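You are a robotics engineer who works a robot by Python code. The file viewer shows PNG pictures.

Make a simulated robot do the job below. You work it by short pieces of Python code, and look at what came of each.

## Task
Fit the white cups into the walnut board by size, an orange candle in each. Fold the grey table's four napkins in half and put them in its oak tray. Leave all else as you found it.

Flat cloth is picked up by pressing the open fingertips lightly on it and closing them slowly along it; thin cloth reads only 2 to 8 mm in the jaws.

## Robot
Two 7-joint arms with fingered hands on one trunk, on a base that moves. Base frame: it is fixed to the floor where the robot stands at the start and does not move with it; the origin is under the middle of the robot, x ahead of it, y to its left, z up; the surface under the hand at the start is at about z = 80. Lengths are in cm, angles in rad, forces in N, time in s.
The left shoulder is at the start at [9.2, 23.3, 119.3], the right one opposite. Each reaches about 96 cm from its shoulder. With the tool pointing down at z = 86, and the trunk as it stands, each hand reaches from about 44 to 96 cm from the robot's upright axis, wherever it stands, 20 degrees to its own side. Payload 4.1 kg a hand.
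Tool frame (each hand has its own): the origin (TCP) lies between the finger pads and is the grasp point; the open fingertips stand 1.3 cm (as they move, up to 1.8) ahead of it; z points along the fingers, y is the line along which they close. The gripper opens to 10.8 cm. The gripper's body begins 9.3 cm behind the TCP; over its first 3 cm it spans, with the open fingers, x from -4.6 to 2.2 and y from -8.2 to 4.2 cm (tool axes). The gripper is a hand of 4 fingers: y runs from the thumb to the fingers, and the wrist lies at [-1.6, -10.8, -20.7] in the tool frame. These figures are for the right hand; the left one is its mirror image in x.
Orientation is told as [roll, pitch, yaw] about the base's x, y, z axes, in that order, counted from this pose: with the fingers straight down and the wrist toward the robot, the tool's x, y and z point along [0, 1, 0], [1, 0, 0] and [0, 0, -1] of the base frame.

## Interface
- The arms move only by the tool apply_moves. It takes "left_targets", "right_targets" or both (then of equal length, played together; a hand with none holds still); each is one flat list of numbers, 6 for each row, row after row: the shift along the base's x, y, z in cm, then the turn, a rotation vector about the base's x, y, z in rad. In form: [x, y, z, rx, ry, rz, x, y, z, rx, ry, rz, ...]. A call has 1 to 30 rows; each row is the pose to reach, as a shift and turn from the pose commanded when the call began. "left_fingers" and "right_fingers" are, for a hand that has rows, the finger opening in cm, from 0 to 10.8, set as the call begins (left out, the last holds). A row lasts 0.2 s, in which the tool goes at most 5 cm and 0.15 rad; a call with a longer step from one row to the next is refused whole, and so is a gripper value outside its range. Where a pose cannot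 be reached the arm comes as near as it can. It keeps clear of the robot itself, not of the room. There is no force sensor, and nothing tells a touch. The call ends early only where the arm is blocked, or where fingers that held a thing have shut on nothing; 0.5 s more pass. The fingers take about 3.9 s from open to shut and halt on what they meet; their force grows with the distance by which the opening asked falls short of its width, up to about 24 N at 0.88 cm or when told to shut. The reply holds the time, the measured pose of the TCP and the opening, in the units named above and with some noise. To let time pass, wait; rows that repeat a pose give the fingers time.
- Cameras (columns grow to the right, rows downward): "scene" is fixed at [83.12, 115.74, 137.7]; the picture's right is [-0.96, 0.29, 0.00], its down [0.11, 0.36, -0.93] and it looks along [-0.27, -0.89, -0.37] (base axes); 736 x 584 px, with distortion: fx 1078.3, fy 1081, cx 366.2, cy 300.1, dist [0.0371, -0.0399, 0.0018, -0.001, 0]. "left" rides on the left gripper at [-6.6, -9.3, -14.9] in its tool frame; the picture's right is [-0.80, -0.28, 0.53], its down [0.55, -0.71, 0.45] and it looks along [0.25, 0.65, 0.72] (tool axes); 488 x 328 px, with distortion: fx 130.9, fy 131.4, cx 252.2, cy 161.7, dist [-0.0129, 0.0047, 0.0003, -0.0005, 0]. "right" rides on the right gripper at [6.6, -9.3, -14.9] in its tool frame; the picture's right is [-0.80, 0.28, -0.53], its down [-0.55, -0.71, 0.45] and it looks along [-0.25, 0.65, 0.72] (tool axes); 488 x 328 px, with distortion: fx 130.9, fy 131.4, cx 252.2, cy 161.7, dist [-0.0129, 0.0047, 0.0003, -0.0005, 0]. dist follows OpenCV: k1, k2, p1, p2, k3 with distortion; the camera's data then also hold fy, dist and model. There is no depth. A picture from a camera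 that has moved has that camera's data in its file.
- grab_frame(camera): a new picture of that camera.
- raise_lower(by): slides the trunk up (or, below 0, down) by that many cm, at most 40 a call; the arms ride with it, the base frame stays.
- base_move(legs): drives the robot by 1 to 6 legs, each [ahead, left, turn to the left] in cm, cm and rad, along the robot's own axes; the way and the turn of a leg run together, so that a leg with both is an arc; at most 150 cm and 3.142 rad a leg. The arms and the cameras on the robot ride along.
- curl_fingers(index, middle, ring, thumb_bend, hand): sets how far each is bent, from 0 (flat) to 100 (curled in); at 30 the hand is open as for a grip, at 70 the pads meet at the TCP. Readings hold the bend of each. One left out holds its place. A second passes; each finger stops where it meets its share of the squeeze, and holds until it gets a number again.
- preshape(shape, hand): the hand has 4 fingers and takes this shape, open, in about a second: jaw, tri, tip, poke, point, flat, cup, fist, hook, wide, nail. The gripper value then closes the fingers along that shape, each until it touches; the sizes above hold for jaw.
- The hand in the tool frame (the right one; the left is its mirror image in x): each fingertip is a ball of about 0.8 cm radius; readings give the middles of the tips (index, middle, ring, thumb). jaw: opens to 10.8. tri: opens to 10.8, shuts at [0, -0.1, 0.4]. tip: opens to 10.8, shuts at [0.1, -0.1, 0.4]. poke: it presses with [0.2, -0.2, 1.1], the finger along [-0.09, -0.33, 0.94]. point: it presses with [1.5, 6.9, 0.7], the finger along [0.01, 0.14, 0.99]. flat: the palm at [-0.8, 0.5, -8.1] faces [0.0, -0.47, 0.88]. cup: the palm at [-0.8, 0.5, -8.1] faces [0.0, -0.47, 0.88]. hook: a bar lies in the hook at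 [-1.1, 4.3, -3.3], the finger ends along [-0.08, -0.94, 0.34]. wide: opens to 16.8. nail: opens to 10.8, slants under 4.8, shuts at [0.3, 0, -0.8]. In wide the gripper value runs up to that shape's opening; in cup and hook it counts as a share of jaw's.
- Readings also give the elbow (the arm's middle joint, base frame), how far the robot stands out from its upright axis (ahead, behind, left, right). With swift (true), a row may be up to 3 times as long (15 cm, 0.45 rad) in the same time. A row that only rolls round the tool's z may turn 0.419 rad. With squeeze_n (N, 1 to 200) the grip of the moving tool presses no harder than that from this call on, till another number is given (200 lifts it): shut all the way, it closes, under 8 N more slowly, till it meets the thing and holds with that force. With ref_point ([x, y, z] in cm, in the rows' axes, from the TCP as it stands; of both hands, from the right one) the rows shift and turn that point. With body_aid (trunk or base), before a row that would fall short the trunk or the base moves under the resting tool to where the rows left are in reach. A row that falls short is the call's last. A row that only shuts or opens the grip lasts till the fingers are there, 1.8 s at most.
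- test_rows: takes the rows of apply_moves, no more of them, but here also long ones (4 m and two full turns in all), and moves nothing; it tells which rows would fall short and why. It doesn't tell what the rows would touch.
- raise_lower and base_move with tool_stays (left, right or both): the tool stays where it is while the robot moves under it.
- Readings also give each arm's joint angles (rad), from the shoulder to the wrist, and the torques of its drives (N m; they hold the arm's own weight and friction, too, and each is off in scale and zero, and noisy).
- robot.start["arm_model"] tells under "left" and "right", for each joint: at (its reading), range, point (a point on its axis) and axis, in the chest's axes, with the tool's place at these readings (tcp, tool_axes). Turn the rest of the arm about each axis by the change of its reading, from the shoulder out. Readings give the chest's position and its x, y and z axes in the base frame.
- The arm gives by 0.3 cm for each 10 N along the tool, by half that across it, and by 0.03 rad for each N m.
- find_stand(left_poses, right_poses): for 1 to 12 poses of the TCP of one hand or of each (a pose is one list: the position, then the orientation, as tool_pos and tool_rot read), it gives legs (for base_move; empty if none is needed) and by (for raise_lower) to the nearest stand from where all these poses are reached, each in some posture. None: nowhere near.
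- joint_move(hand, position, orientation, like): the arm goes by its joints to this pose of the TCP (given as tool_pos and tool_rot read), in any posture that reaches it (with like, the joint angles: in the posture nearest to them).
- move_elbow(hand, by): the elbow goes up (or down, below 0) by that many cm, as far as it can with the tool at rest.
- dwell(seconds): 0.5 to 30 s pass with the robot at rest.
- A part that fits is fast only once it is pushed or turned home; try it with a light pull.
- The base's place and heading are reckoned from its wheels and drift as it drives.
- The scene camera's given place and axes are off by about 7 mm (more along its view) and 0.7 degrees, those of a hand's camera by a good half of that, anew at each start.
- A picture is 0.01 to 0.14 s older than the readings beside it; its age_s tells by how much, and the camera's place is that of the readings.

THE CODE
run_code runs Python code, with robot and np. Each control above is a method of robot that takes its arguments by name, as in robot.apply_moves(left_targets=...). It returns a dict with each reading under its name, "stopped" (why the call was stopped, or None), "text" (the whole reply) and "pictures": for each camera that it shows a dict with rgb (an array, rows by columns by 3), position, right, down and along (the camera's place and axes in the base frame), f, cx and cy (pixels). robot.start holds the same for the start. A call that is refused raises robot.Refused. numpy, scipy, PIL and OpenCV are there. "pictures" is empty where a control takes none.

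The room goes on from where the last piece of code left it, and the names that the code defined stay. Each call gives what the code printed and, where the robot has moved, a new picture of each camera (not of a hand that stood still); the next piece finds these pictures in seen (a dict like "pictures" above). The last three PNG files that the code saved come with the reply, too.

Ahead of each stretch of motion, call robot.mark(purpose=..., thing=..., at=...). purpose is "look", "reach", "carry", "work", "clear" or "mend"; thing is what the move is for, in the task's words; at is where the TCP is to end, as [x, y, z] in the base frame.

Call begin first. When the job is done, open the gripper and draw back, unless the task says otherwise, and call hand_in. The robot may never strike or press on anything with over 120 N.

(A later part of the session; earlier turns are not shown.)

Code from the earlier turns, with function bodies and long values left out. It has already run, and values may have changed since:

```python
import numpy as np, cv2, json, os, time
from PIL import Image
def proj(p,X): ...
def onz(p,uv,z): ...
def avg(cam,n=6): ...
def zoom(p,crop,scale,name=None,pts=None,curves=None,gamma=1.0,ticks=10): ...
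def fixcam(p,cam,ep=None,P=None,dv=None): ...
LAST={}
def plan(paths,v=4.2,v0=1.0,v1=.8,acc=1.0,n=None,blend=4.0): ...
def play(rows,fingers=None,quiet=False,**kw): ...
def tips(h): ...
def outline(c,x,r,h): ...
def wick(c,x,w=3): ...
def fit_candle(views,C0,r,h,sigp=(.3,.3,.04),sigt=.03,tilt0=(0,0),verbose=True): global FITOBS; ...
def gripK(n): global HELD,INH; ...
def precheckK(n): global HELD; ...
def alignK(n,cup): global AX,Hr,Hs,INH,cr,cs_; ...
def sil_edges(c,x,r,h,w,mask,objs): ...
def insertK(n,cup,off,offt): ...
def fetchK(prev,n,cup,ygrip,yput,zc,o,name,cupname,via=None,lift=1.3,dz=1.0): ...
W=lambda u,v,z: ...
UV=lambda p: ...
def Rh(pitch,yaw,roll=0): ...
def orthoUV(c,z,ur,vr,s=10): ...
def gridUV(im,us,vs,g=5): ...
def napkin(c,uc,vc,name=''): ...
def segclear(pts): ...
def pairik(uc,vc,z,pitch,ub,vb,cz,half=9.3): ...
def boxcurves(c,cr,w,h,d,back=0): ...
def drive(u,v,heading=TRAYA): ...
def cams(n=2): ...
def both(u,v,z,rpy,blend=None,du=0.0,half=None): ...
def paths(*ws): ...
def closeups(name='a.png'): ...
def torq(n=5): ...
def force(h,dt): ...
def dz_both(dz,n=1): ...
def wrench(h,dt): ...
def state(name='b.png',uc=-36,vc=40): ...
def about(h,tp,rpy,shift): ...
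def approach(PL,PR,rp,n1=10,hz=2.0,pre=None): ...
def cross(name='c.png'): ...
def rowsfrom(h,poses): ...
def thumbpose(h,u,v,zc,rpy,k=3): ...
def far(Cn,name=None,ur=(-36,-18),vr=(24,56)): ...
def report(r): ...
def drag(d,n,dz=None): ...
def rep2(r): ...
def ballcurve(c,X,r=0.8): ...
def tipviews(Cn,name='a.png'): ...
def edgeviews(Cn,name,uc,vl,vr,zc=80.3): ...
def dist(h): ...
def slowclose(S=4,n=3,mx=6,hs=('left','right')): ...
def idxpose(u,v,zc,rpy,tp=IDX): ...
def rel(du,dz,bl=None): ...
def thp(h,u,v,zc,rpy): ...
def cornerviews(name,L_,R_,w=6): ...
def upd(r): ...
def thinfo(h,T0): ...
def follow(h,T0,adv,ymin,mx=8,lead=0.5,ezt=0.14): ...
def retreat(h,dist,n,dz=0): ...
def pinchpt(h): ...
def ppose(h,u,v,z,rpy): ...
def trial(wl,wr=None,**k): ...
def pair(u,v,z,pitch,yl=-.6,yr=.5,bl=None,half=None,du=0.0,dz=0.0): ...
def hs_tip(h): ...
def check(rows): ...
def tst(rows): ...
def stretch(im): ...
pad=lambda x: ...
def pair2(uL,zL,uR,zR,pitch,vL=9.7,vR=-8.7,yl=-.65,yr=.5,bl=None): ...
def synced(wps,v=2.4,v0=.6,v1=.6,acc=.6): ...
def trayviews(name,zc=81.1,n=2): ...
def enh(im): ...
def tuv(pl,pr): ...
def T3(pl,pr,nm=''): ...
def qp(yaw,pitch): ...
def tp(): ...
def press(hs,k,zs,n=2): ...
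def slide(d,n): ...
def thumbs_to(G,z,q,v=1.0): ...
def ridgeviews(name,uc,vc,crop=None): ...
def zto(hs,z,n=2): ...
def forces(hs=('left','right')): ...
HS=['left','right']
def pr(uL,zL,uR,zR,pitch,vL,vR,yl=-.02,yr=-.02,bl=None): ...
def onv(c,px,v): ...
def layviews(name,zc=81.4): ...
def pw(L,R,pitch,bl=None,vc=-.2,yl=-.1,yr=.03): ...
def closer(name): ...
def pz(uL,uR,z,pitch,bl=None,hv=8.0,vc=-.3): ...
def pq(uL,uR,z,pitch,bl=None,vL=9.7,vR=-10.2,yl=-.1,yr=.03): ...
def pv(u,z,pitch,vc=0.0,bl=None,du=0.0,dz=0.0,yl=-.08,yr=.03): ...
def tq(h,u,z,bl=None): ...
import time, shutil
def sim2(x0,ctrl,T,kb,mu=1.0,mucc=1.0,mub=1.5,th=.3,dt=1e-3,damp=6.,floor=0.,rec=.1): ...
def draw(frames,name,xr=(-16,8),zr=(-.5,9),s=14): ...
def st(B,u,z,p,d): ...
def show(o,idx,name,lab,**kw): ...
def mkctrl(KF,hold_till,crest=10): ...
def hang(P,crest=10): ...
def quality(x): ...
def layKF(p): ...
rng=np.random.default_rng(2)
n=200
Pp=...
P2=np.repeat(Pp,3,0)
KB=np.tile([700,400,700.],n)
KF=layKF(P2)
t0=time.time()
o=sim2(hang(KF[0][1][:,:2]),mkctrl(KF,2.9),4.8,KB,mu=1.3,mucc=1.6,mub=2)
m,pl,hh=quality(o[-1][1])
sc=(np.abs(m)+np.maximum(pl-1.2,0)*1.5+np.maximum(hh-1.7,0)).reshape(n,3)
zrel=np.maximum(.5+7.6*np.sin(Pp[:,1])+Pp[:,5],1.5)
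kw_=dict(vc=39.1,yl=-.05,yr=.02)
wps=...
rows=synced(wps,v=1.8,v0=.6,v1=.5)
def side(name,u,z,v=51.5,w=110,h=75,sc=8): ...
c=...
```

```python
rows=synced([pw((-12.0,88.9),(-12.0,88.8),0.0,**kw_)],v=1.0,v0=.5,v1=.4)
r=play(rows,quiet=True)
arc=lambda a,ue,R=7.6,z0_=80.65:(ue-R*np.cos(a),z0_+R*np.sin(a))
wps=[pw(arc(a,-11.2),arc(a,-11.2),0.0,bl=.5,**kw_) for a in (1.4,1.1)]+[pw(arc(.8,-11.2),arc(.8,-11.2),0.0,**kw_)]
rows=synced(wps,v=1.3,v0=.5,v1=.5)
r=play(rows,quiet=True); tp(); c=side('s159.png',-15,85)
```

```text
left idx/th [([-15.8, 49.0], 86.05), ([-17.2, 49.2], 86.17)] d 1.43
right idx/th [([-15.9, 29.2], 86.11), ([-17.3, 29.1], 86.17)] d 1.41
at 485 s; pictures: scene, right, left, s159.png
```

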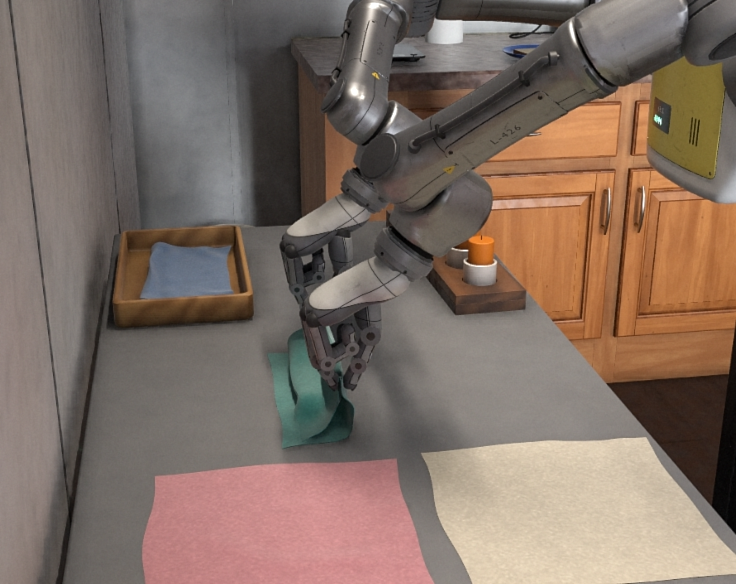

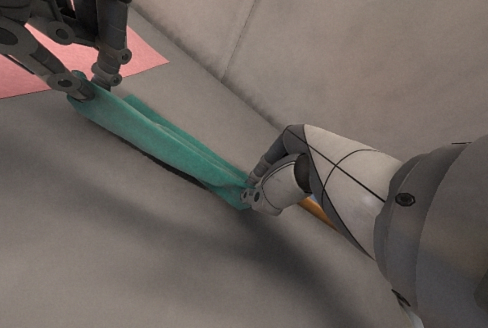

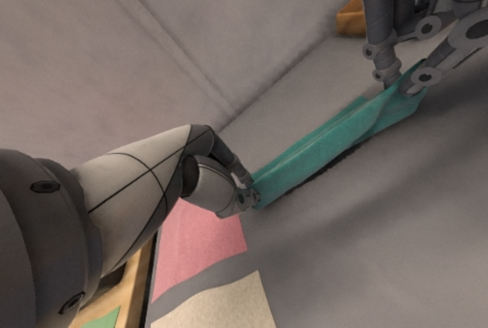

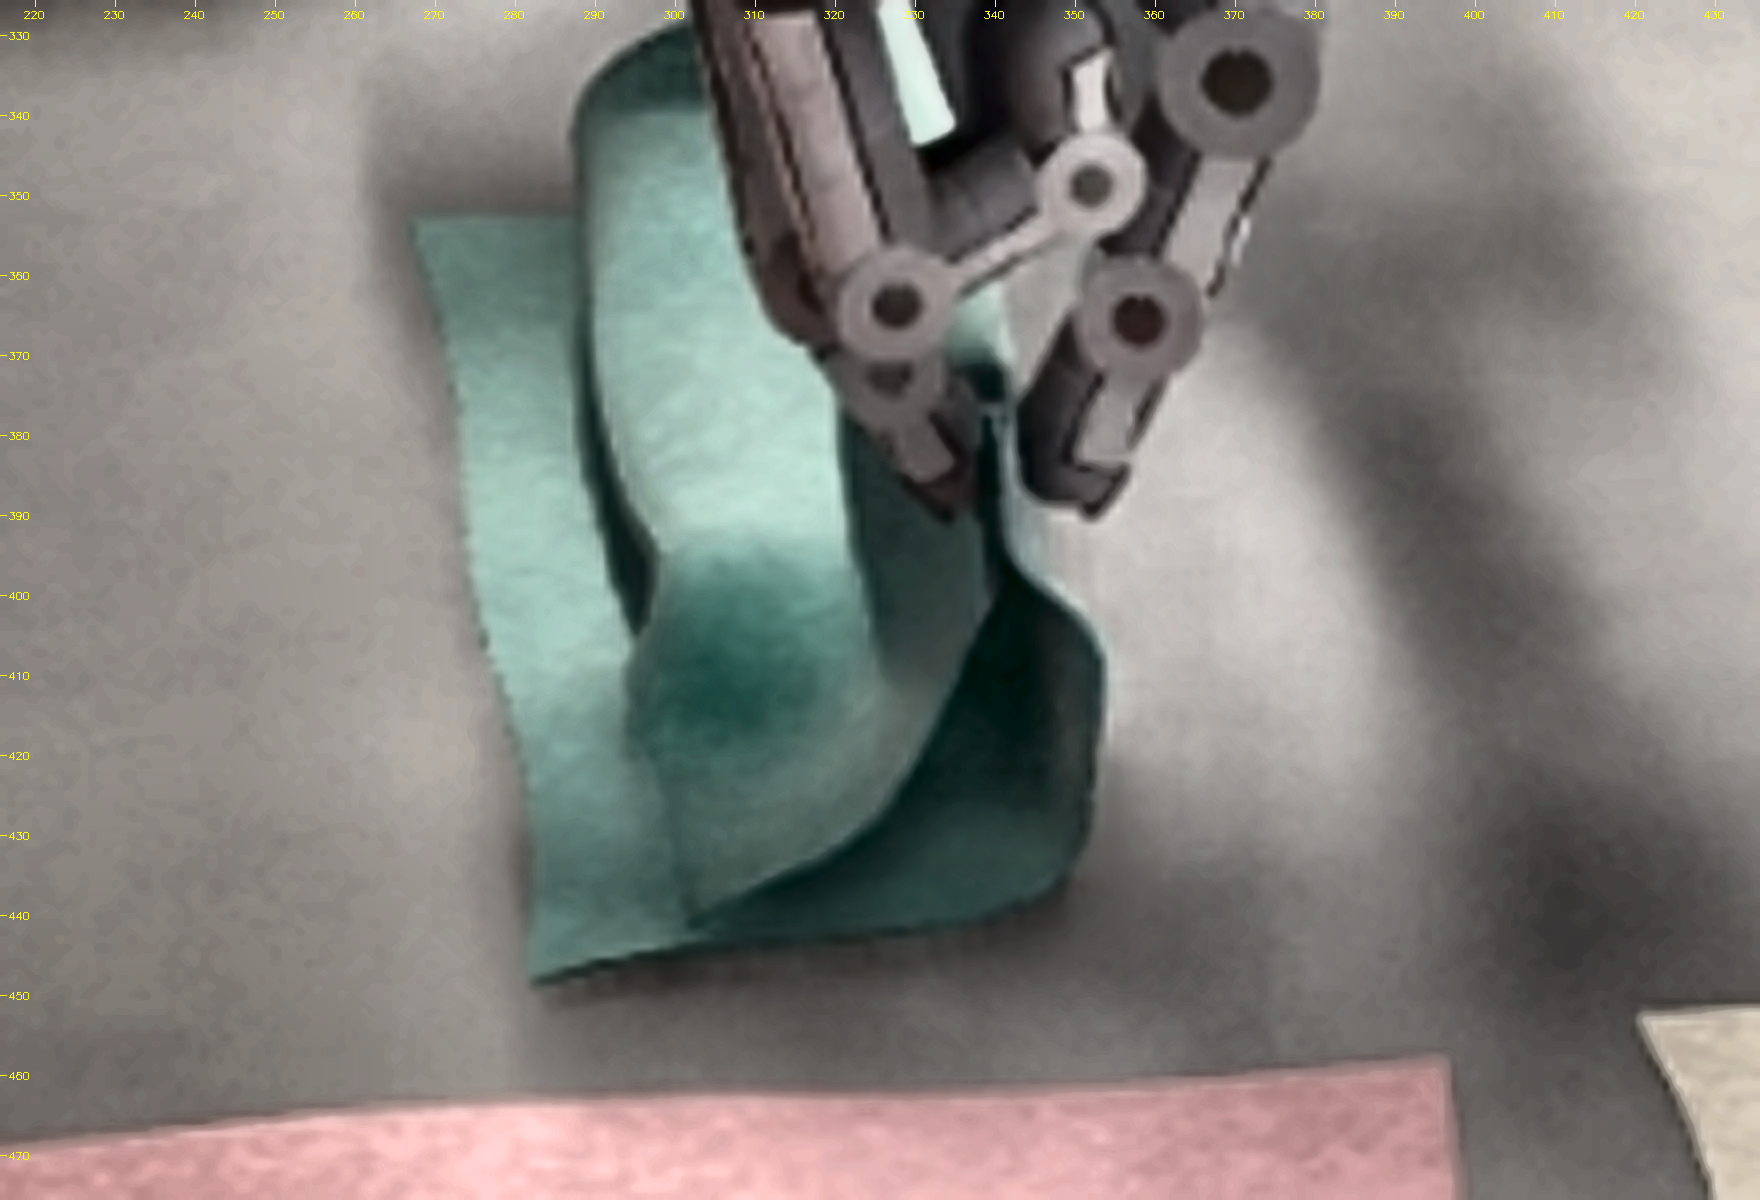

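```python
wps=[pw((-17.9,84.9),(-18.1,84.9),0.0,bl=.5,**kw_),pw((-18.8,83.4),(-19.1,83.4),0.0,**kw_)]
rows=synced(wps,v=1.1,v0=.5,v1=.4)
r=play(rows,quiet=True); tp(); c=side('s160.png',-16,84)
```

```text
left idx/th [([-18.1, 48.9], 83.35), ([-19.5, 49.1], 83.47)] d 1.43
right idx/th [([-18.5, 29.2], 83.4), ([-19.9, 29.1], 83.46)] d 1.41
at 487 s; pictures: scene, right, left, s160.png
```

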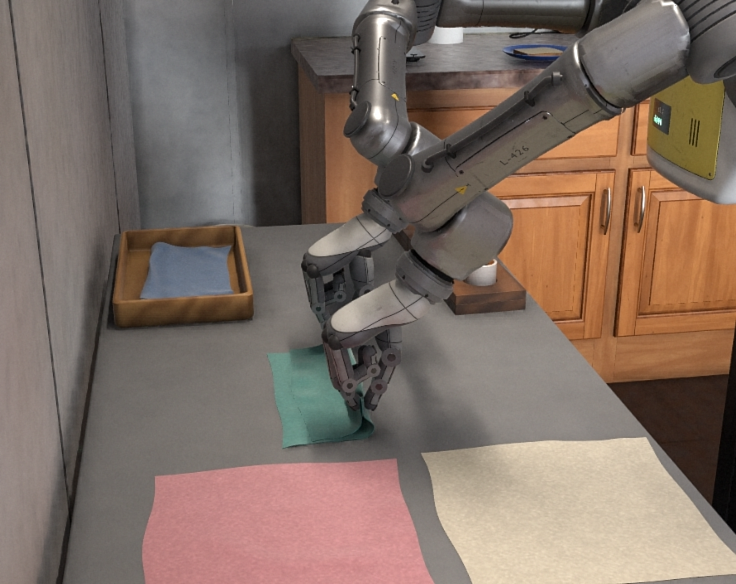

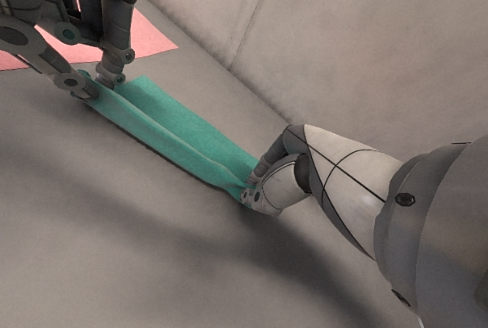

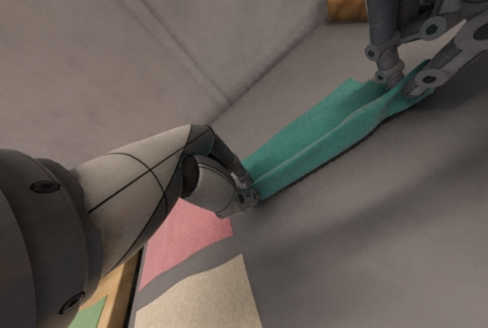

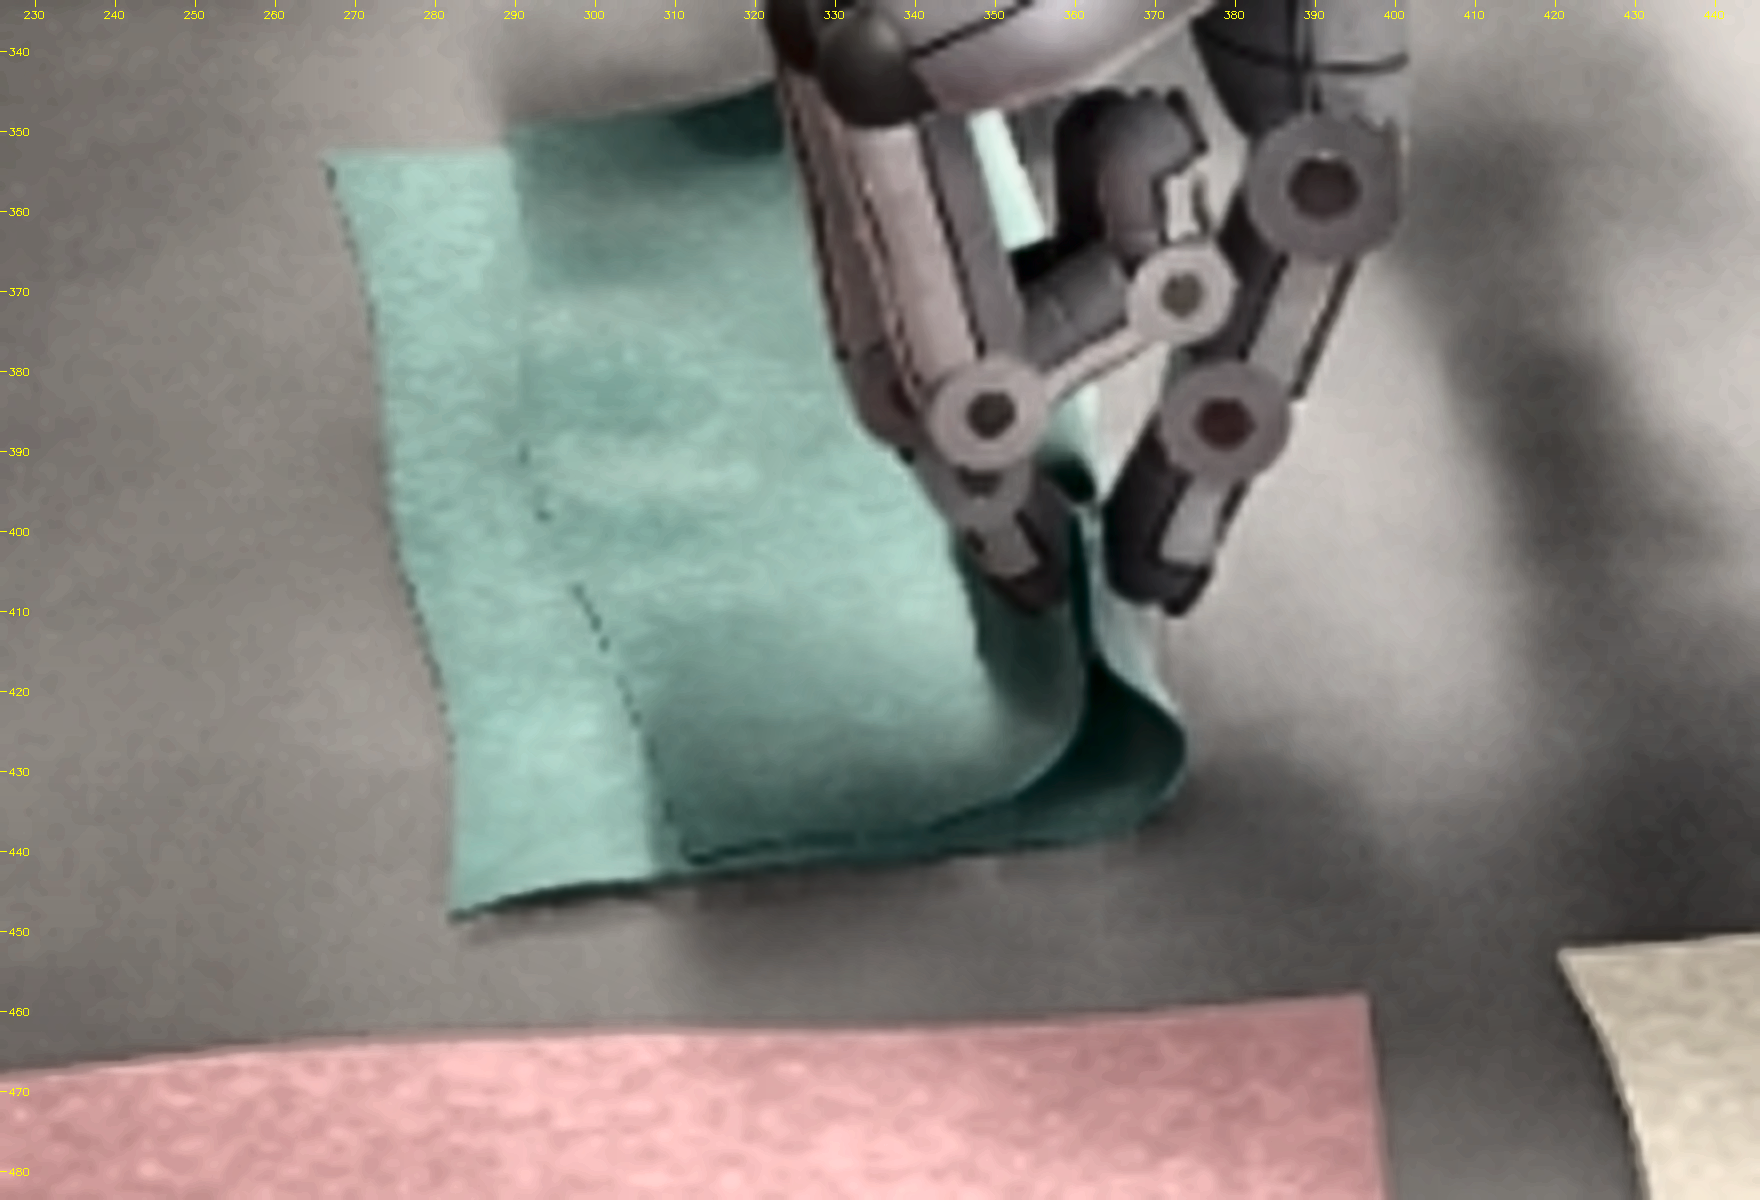

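```python
r=play(slide({'left':(-.8,0,-.3),'right':(-.8,0,-.3)},4),{'left':5,'right':5},quiet=True,squeeze_n=200); tp(); c=side('s161.png',-17,83)
Cn=ridgeviews('161b',-17,39.5)
```

```text
left idx/th [([-16.2, 48.9], 82.88), ([-22.9, 49.6], 83.06)] d 6.79
right idx/th [([-16.7, 29.1], 82.9), ([-23.2, 28.7], 82.97)] d 6.54
at 489 s; pictures: scene, right, left, s161.png, o161b.png, s161b.png
```

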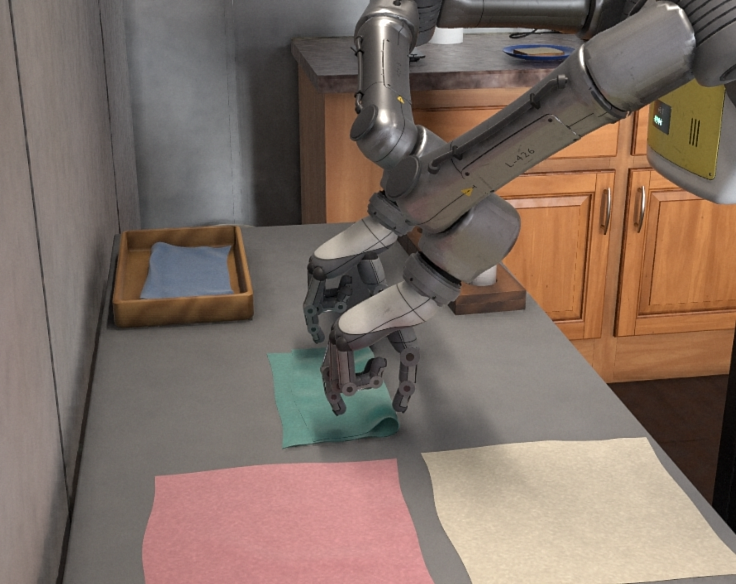

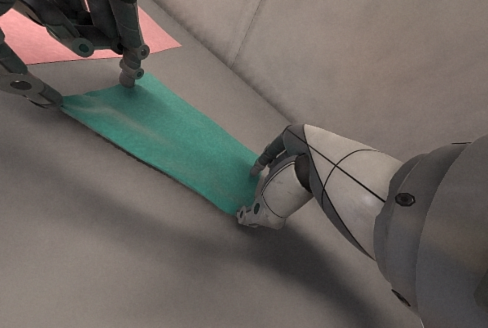

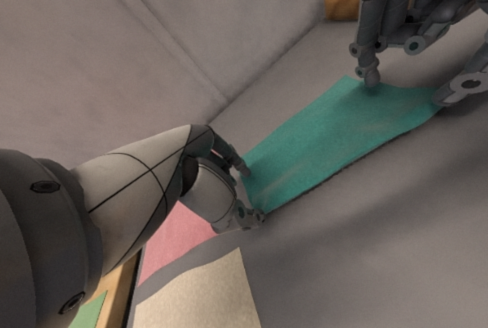

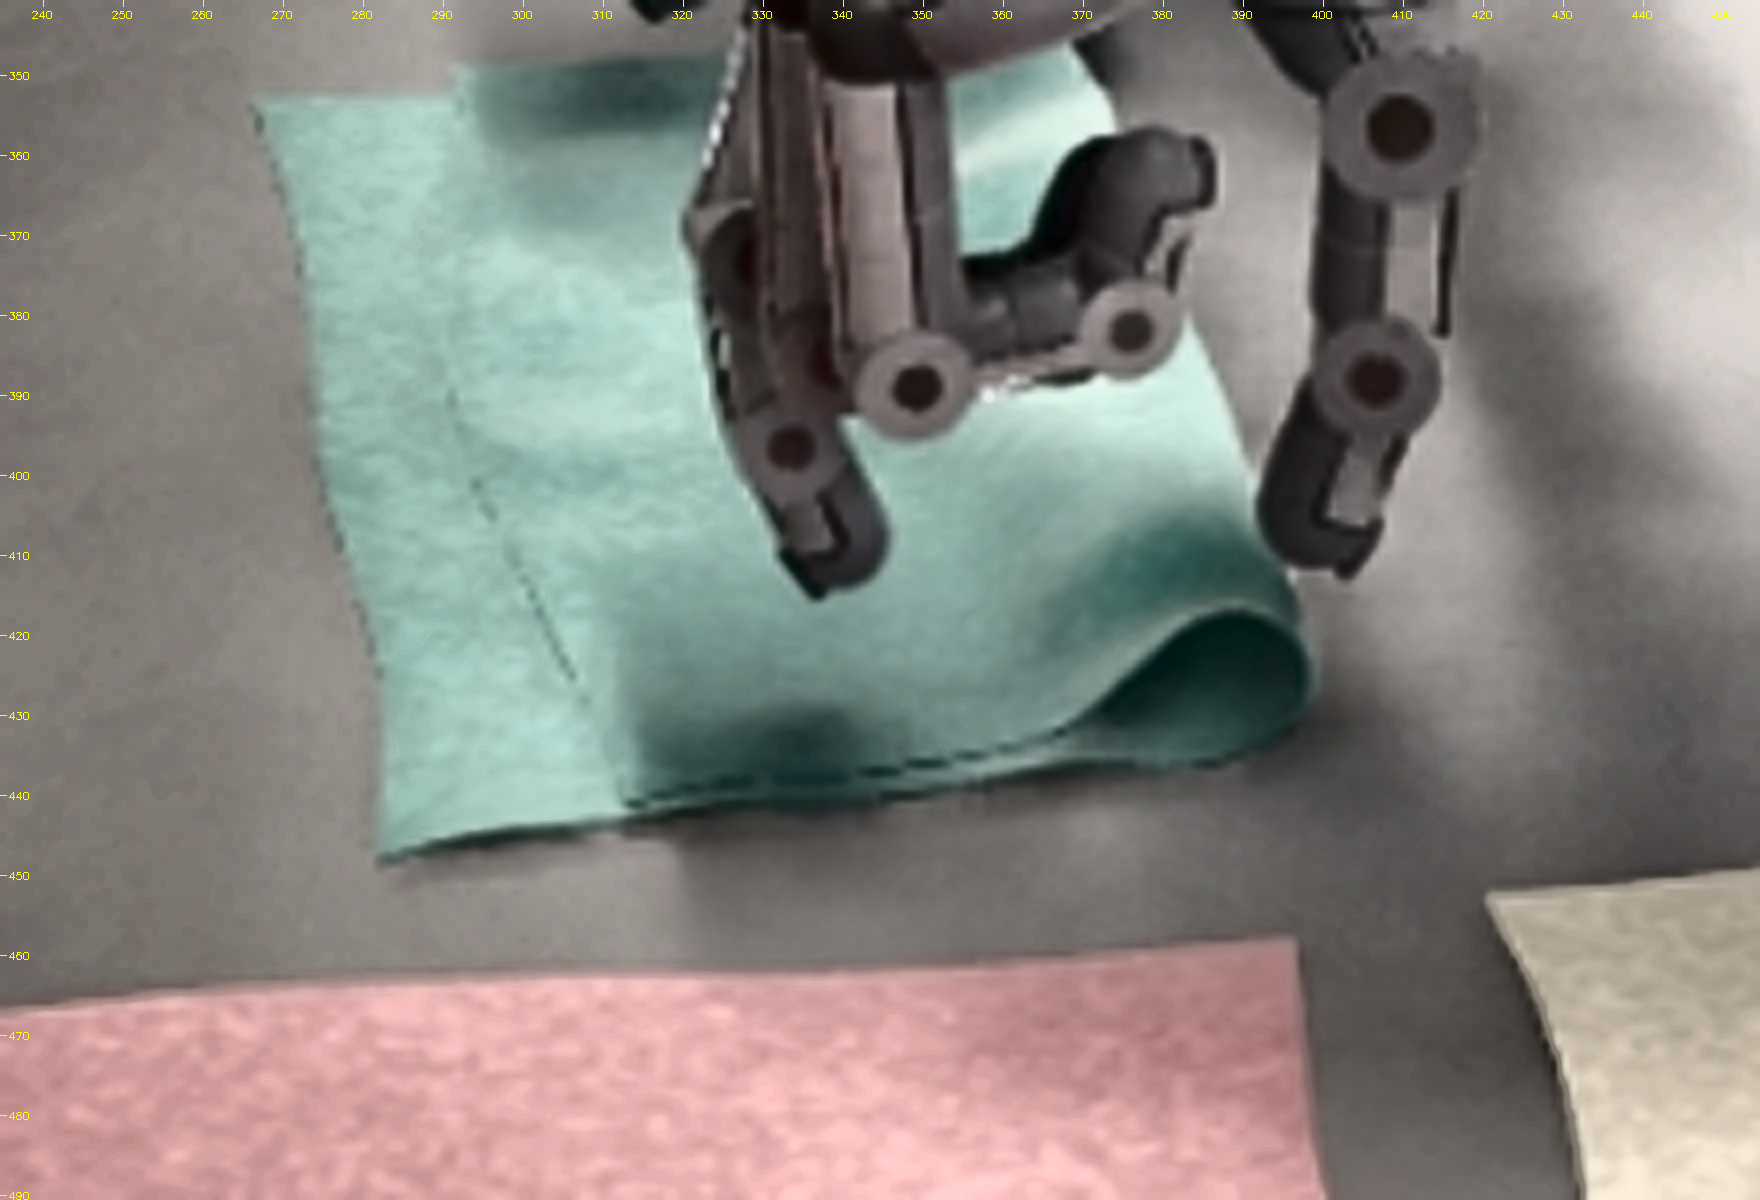

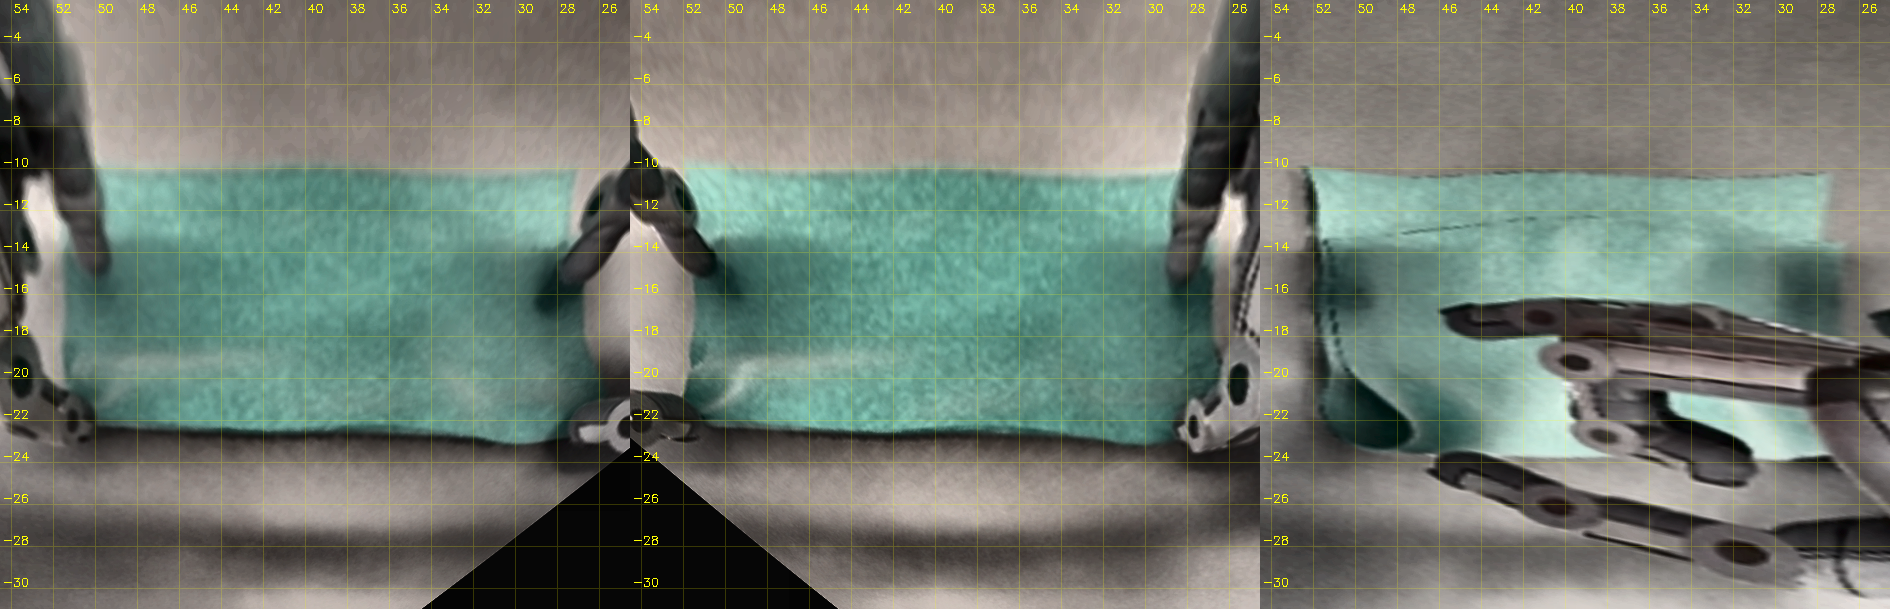

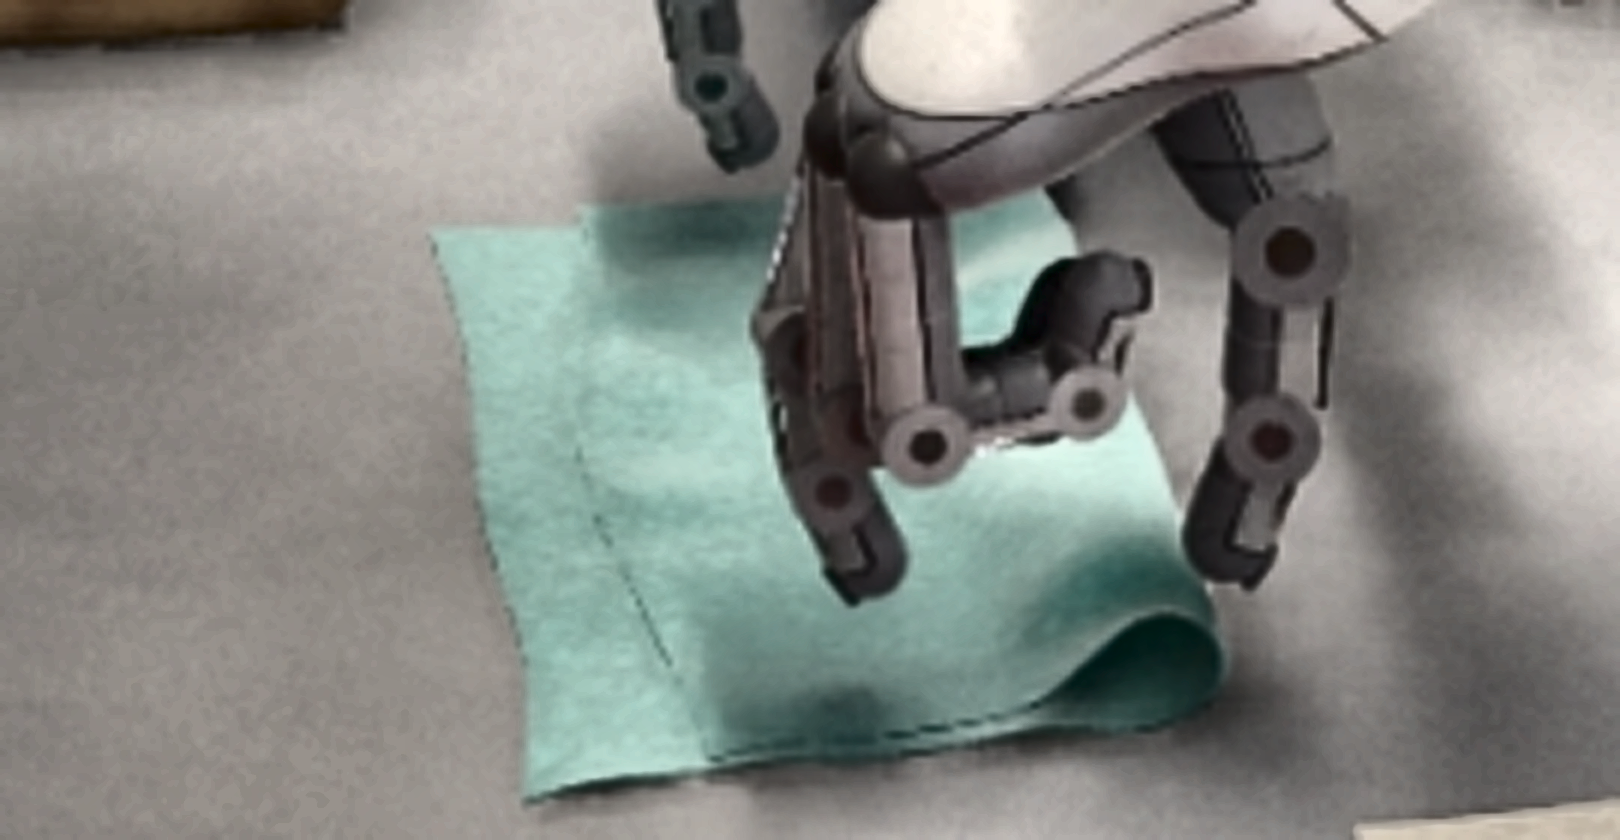

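```python
qH={'left':qp(-.05,.03),'right':qp(.02,.03)}
G={'left':(-21.8,49.3),'right':(-22.2,29.3)}
rows=plan({h:[(W(*G[h],83.2),qH[h],.6),(W(*G[h],81.45),qH[h])] for h in HS},v=1.0,v0=.6,v1=.4)
robot.mark(purpose='reach',thing='green napkin',at=[float(x) for x in W(*G['left'],81.45).round(1)])
TQ0={h:np.array(LAST[h+'_joint torques']) for h in HS}
r=play(rows,{'left':3.7,'right':3.7},quiet=True); forces(); tp()
r=play(slide({h:(1.0,0) for h in HS},4),{'left':1.7,'right':1.7},quiet=True,squeeze_n=6.5); forces(); tp()
Cn=ridgeviews('162',-17,39.5)
tipviews(Cn,'t162.png')
```

```text
left ez 0.03 open 3.46 F [ 6.2 -0.7  0.5]
   right ez 0.03 open 3.81 F [-1.7 -1.2  3. ]
left idx/th [([-19.3, 49.1], 81.1), ([-24.5, 49.6], 81.13)] d 5.26
right idx/th [([-19.7, 29.4], 81.14), ([-24.9, 29.1], 81.04)] d 5.17
   left ez 0.01 open 1.84 F [ 5.7 -1.4 -1.6]
   right ez 0.04 open 2.09 F [ 0.2 -2.1  3. ]
left idx/th [([-20.1, 49.1], 81.27), ([-22.0, 49.2], 81.39)] d 1.97
right idx/th [([-20.1, 29.4], 81.2), ([-22.6, 29.2], 81.24)] d 2.50
at 492 s; pictures: scene, right, left, o162.png, s162.png, t162.png
```

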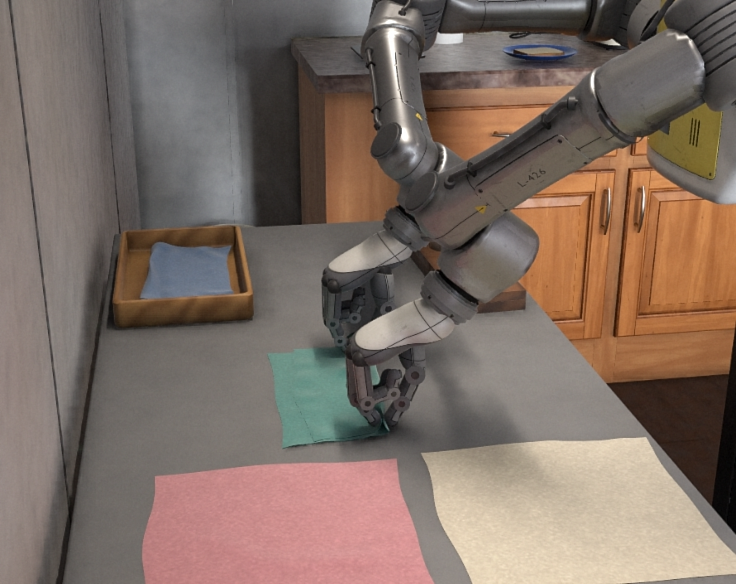

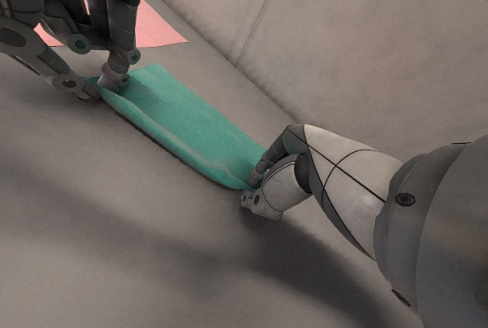

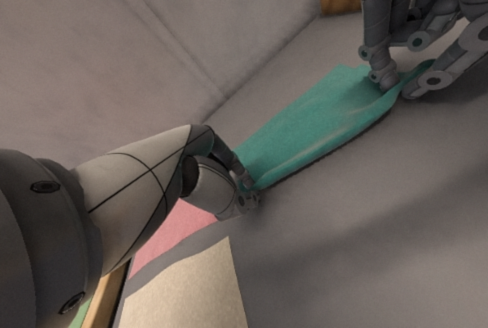

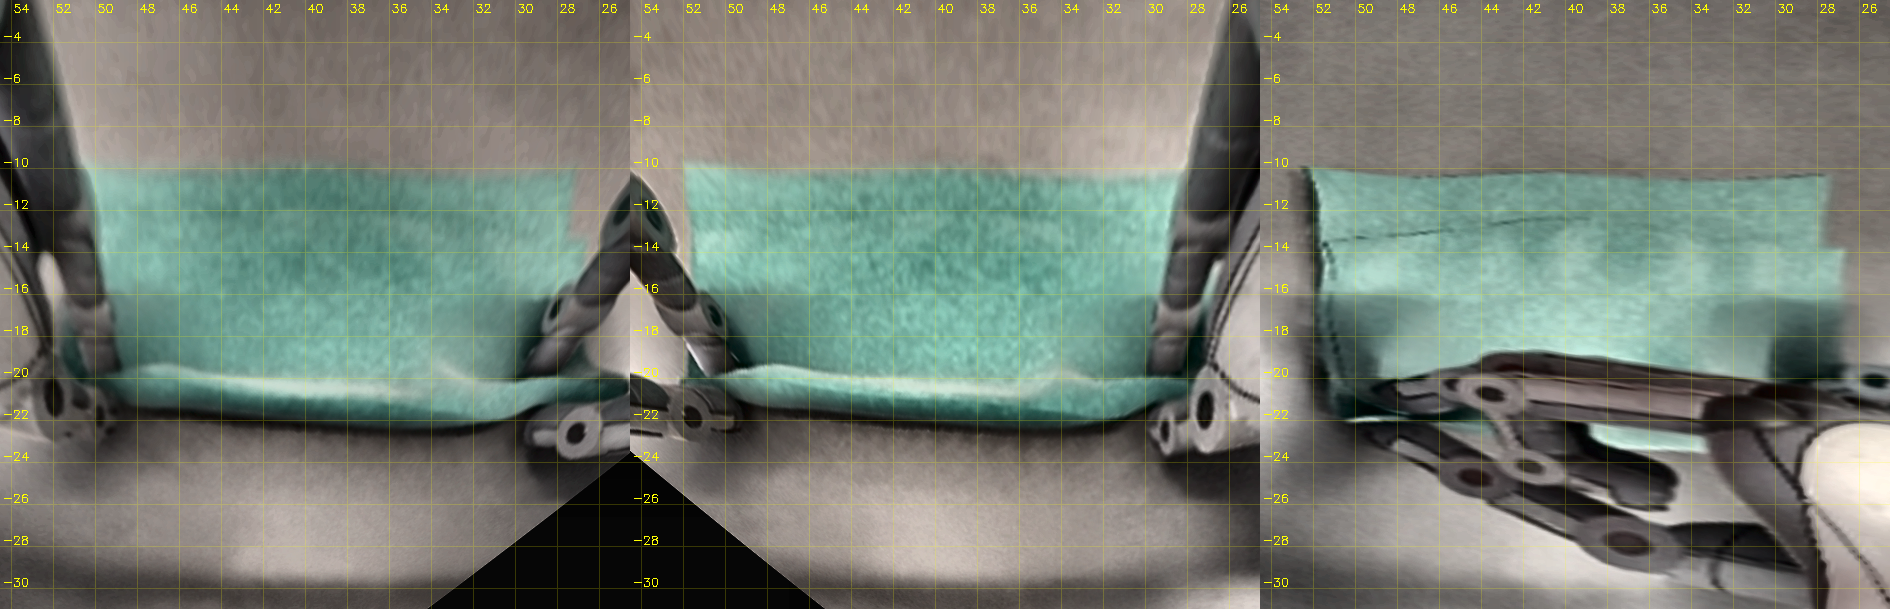

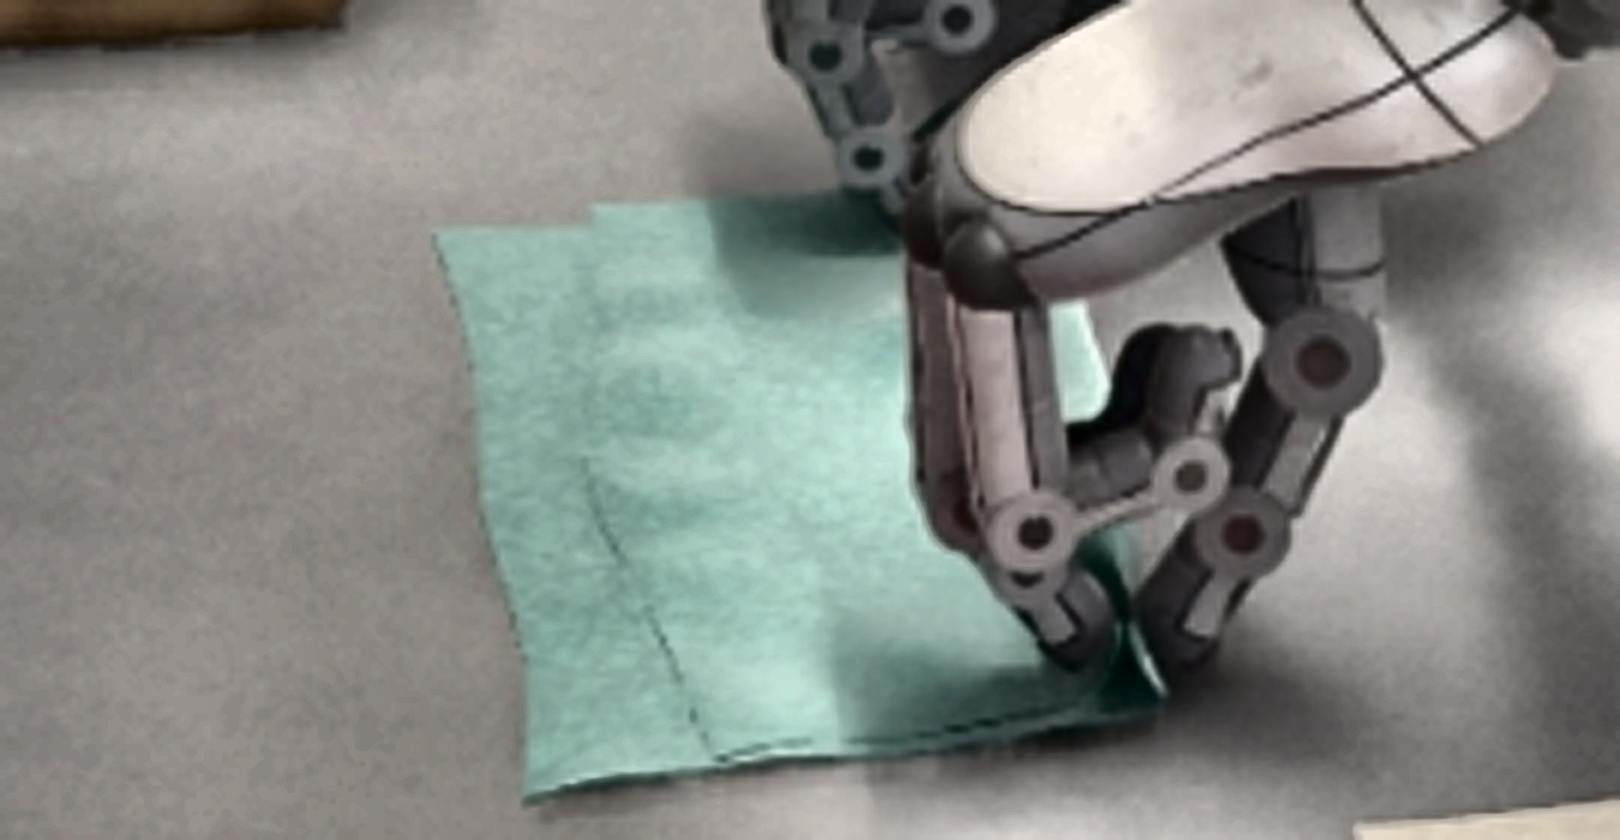

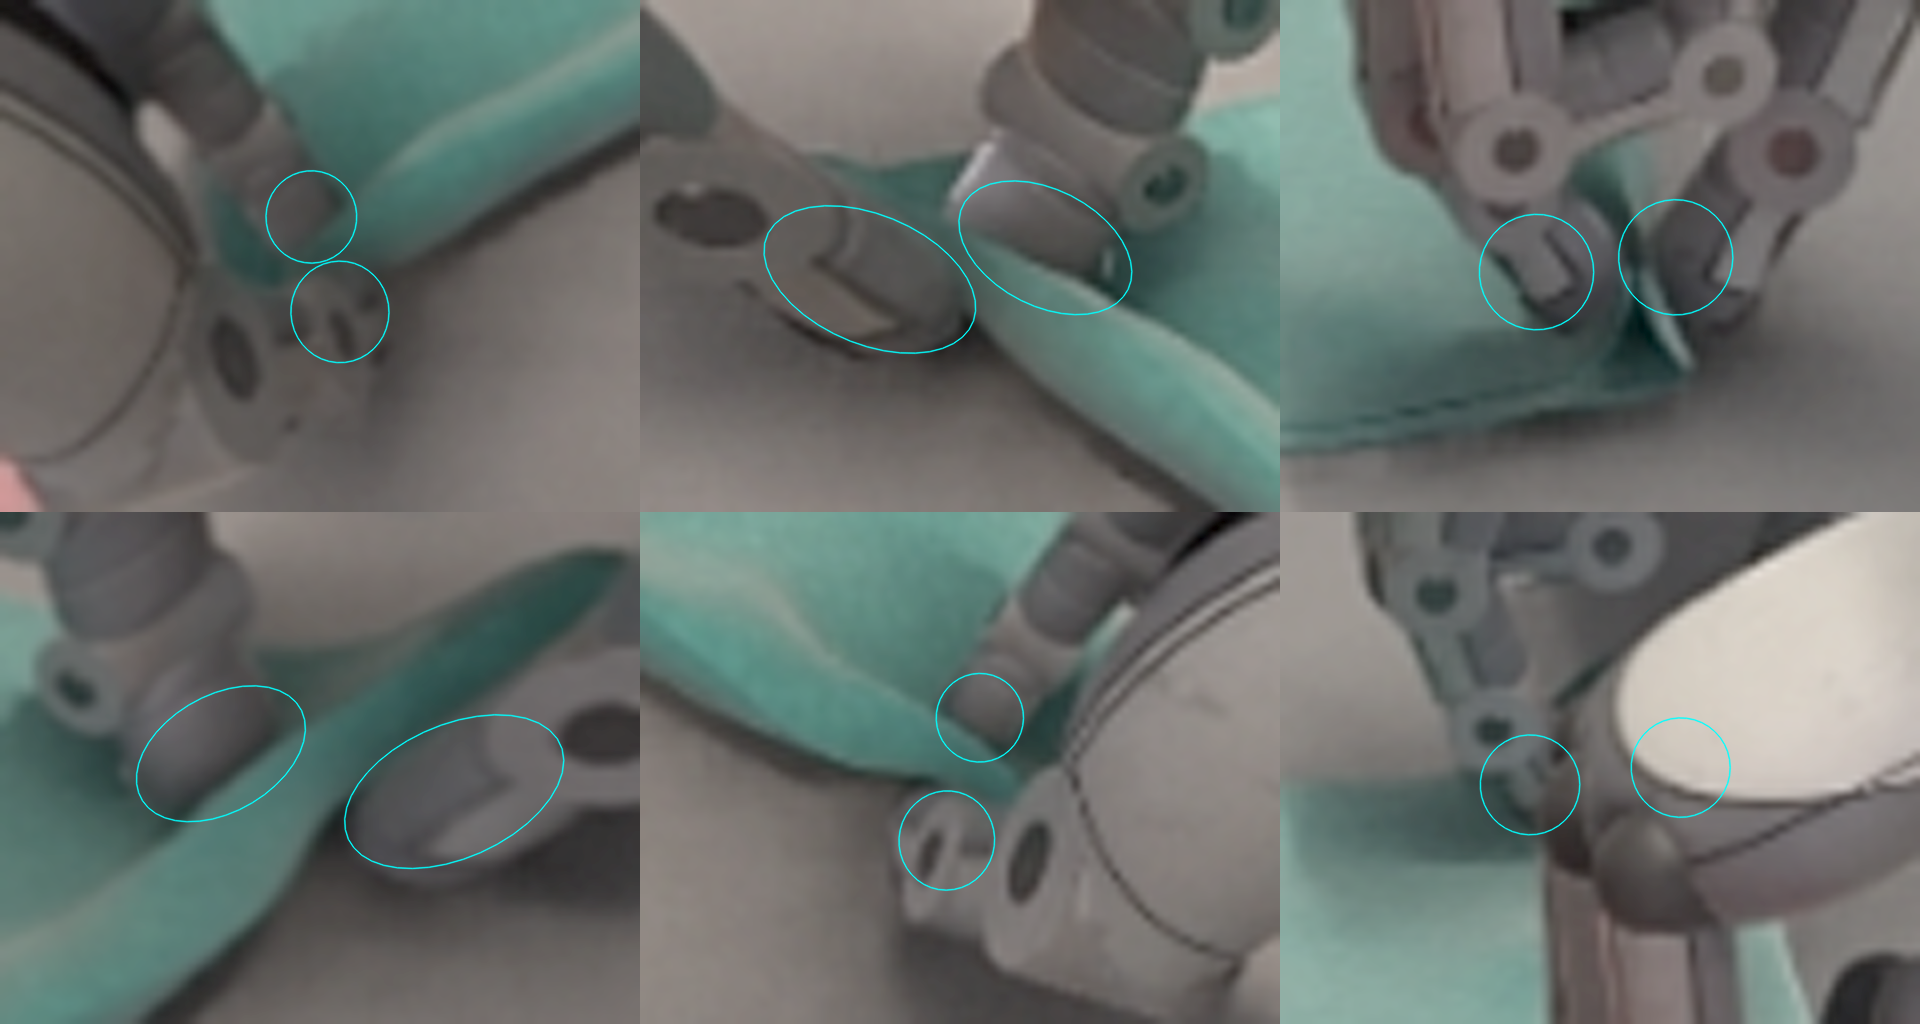

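```python
r=play(slide({'left':(0,0,-.1),'right':(.1,0,-.1)},1),{'left':0,'right':0},quiet=True,squeeze_n=6.5); tp()
PP={h:pinchpt(h) for h in HS}
pc={h:UV(tips(h)[[0,3]].mean(0)[:2]) for h in HS}; SEP=float(pc['left'][1]-pc['right'][1]); vc=float((pc['left'][1]+pc['right'][1])/2); print(pc,SEP,vc)
if min(dist(h) for h in HS)>1.35:
    wps=[pw((pc['left'][0]+.6,84.5),(pc['right'][0]+.6,84.5),0.0,bl=2,vc=vc,yl=-.05,yr=.02),pw((-14,95),(-14,95),0.0,bl=4,vc=vc-1,yl=-.05,yr=.02),pw((-10,99),(-10,99),0.05,vc=30,yl=-.06,yr=.02)]
    rows=synced(wps,v=3.0,v0=.5,v1=.8)
    if tst(rows):
        check(rows)
        robot.mark(purpose='carry',thing='green napkin',at=[float(x) for x in wps[-1]['left'][0].round(1)])
        r=play(rows,{'left':0,'right':0},quiet=True,squeeze_n=10); tp(); c=side('s163.png',-10,93,v=42,w=80,h=85,sc=7)
```

```text
left idx/th [([-20.0, 49.0], 80.87), ([-21.9, 49.1], 81.12)] d 1.92
right idx/th [([-20.1, 29.4], 80.91), ([-22.3, 29.3], 81.03)] d 2.15
{'left': array([-20.90626293,  49.09548788]), 'right': array([-21.20345737,  29.38929088])} 19.706196997079797 39.24238938022932
12 every row is in reach
{'left': 'umax -5.4 rim 27.7 cand 22.8', 'right': 'umax -5.6 rim 12.8 cand 8.6'} cams 7.4
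left idx/th [([-9.5, 39.7], 99.08), ([-11.0, 39.9], 99.18)] d 1.54
right idx/th [([-9.4, 20.5], 98.96), ([-11.0, 20.1], 98.95)] d 1.62
at 496 s; pictures: scene, right, left, s163.png
```

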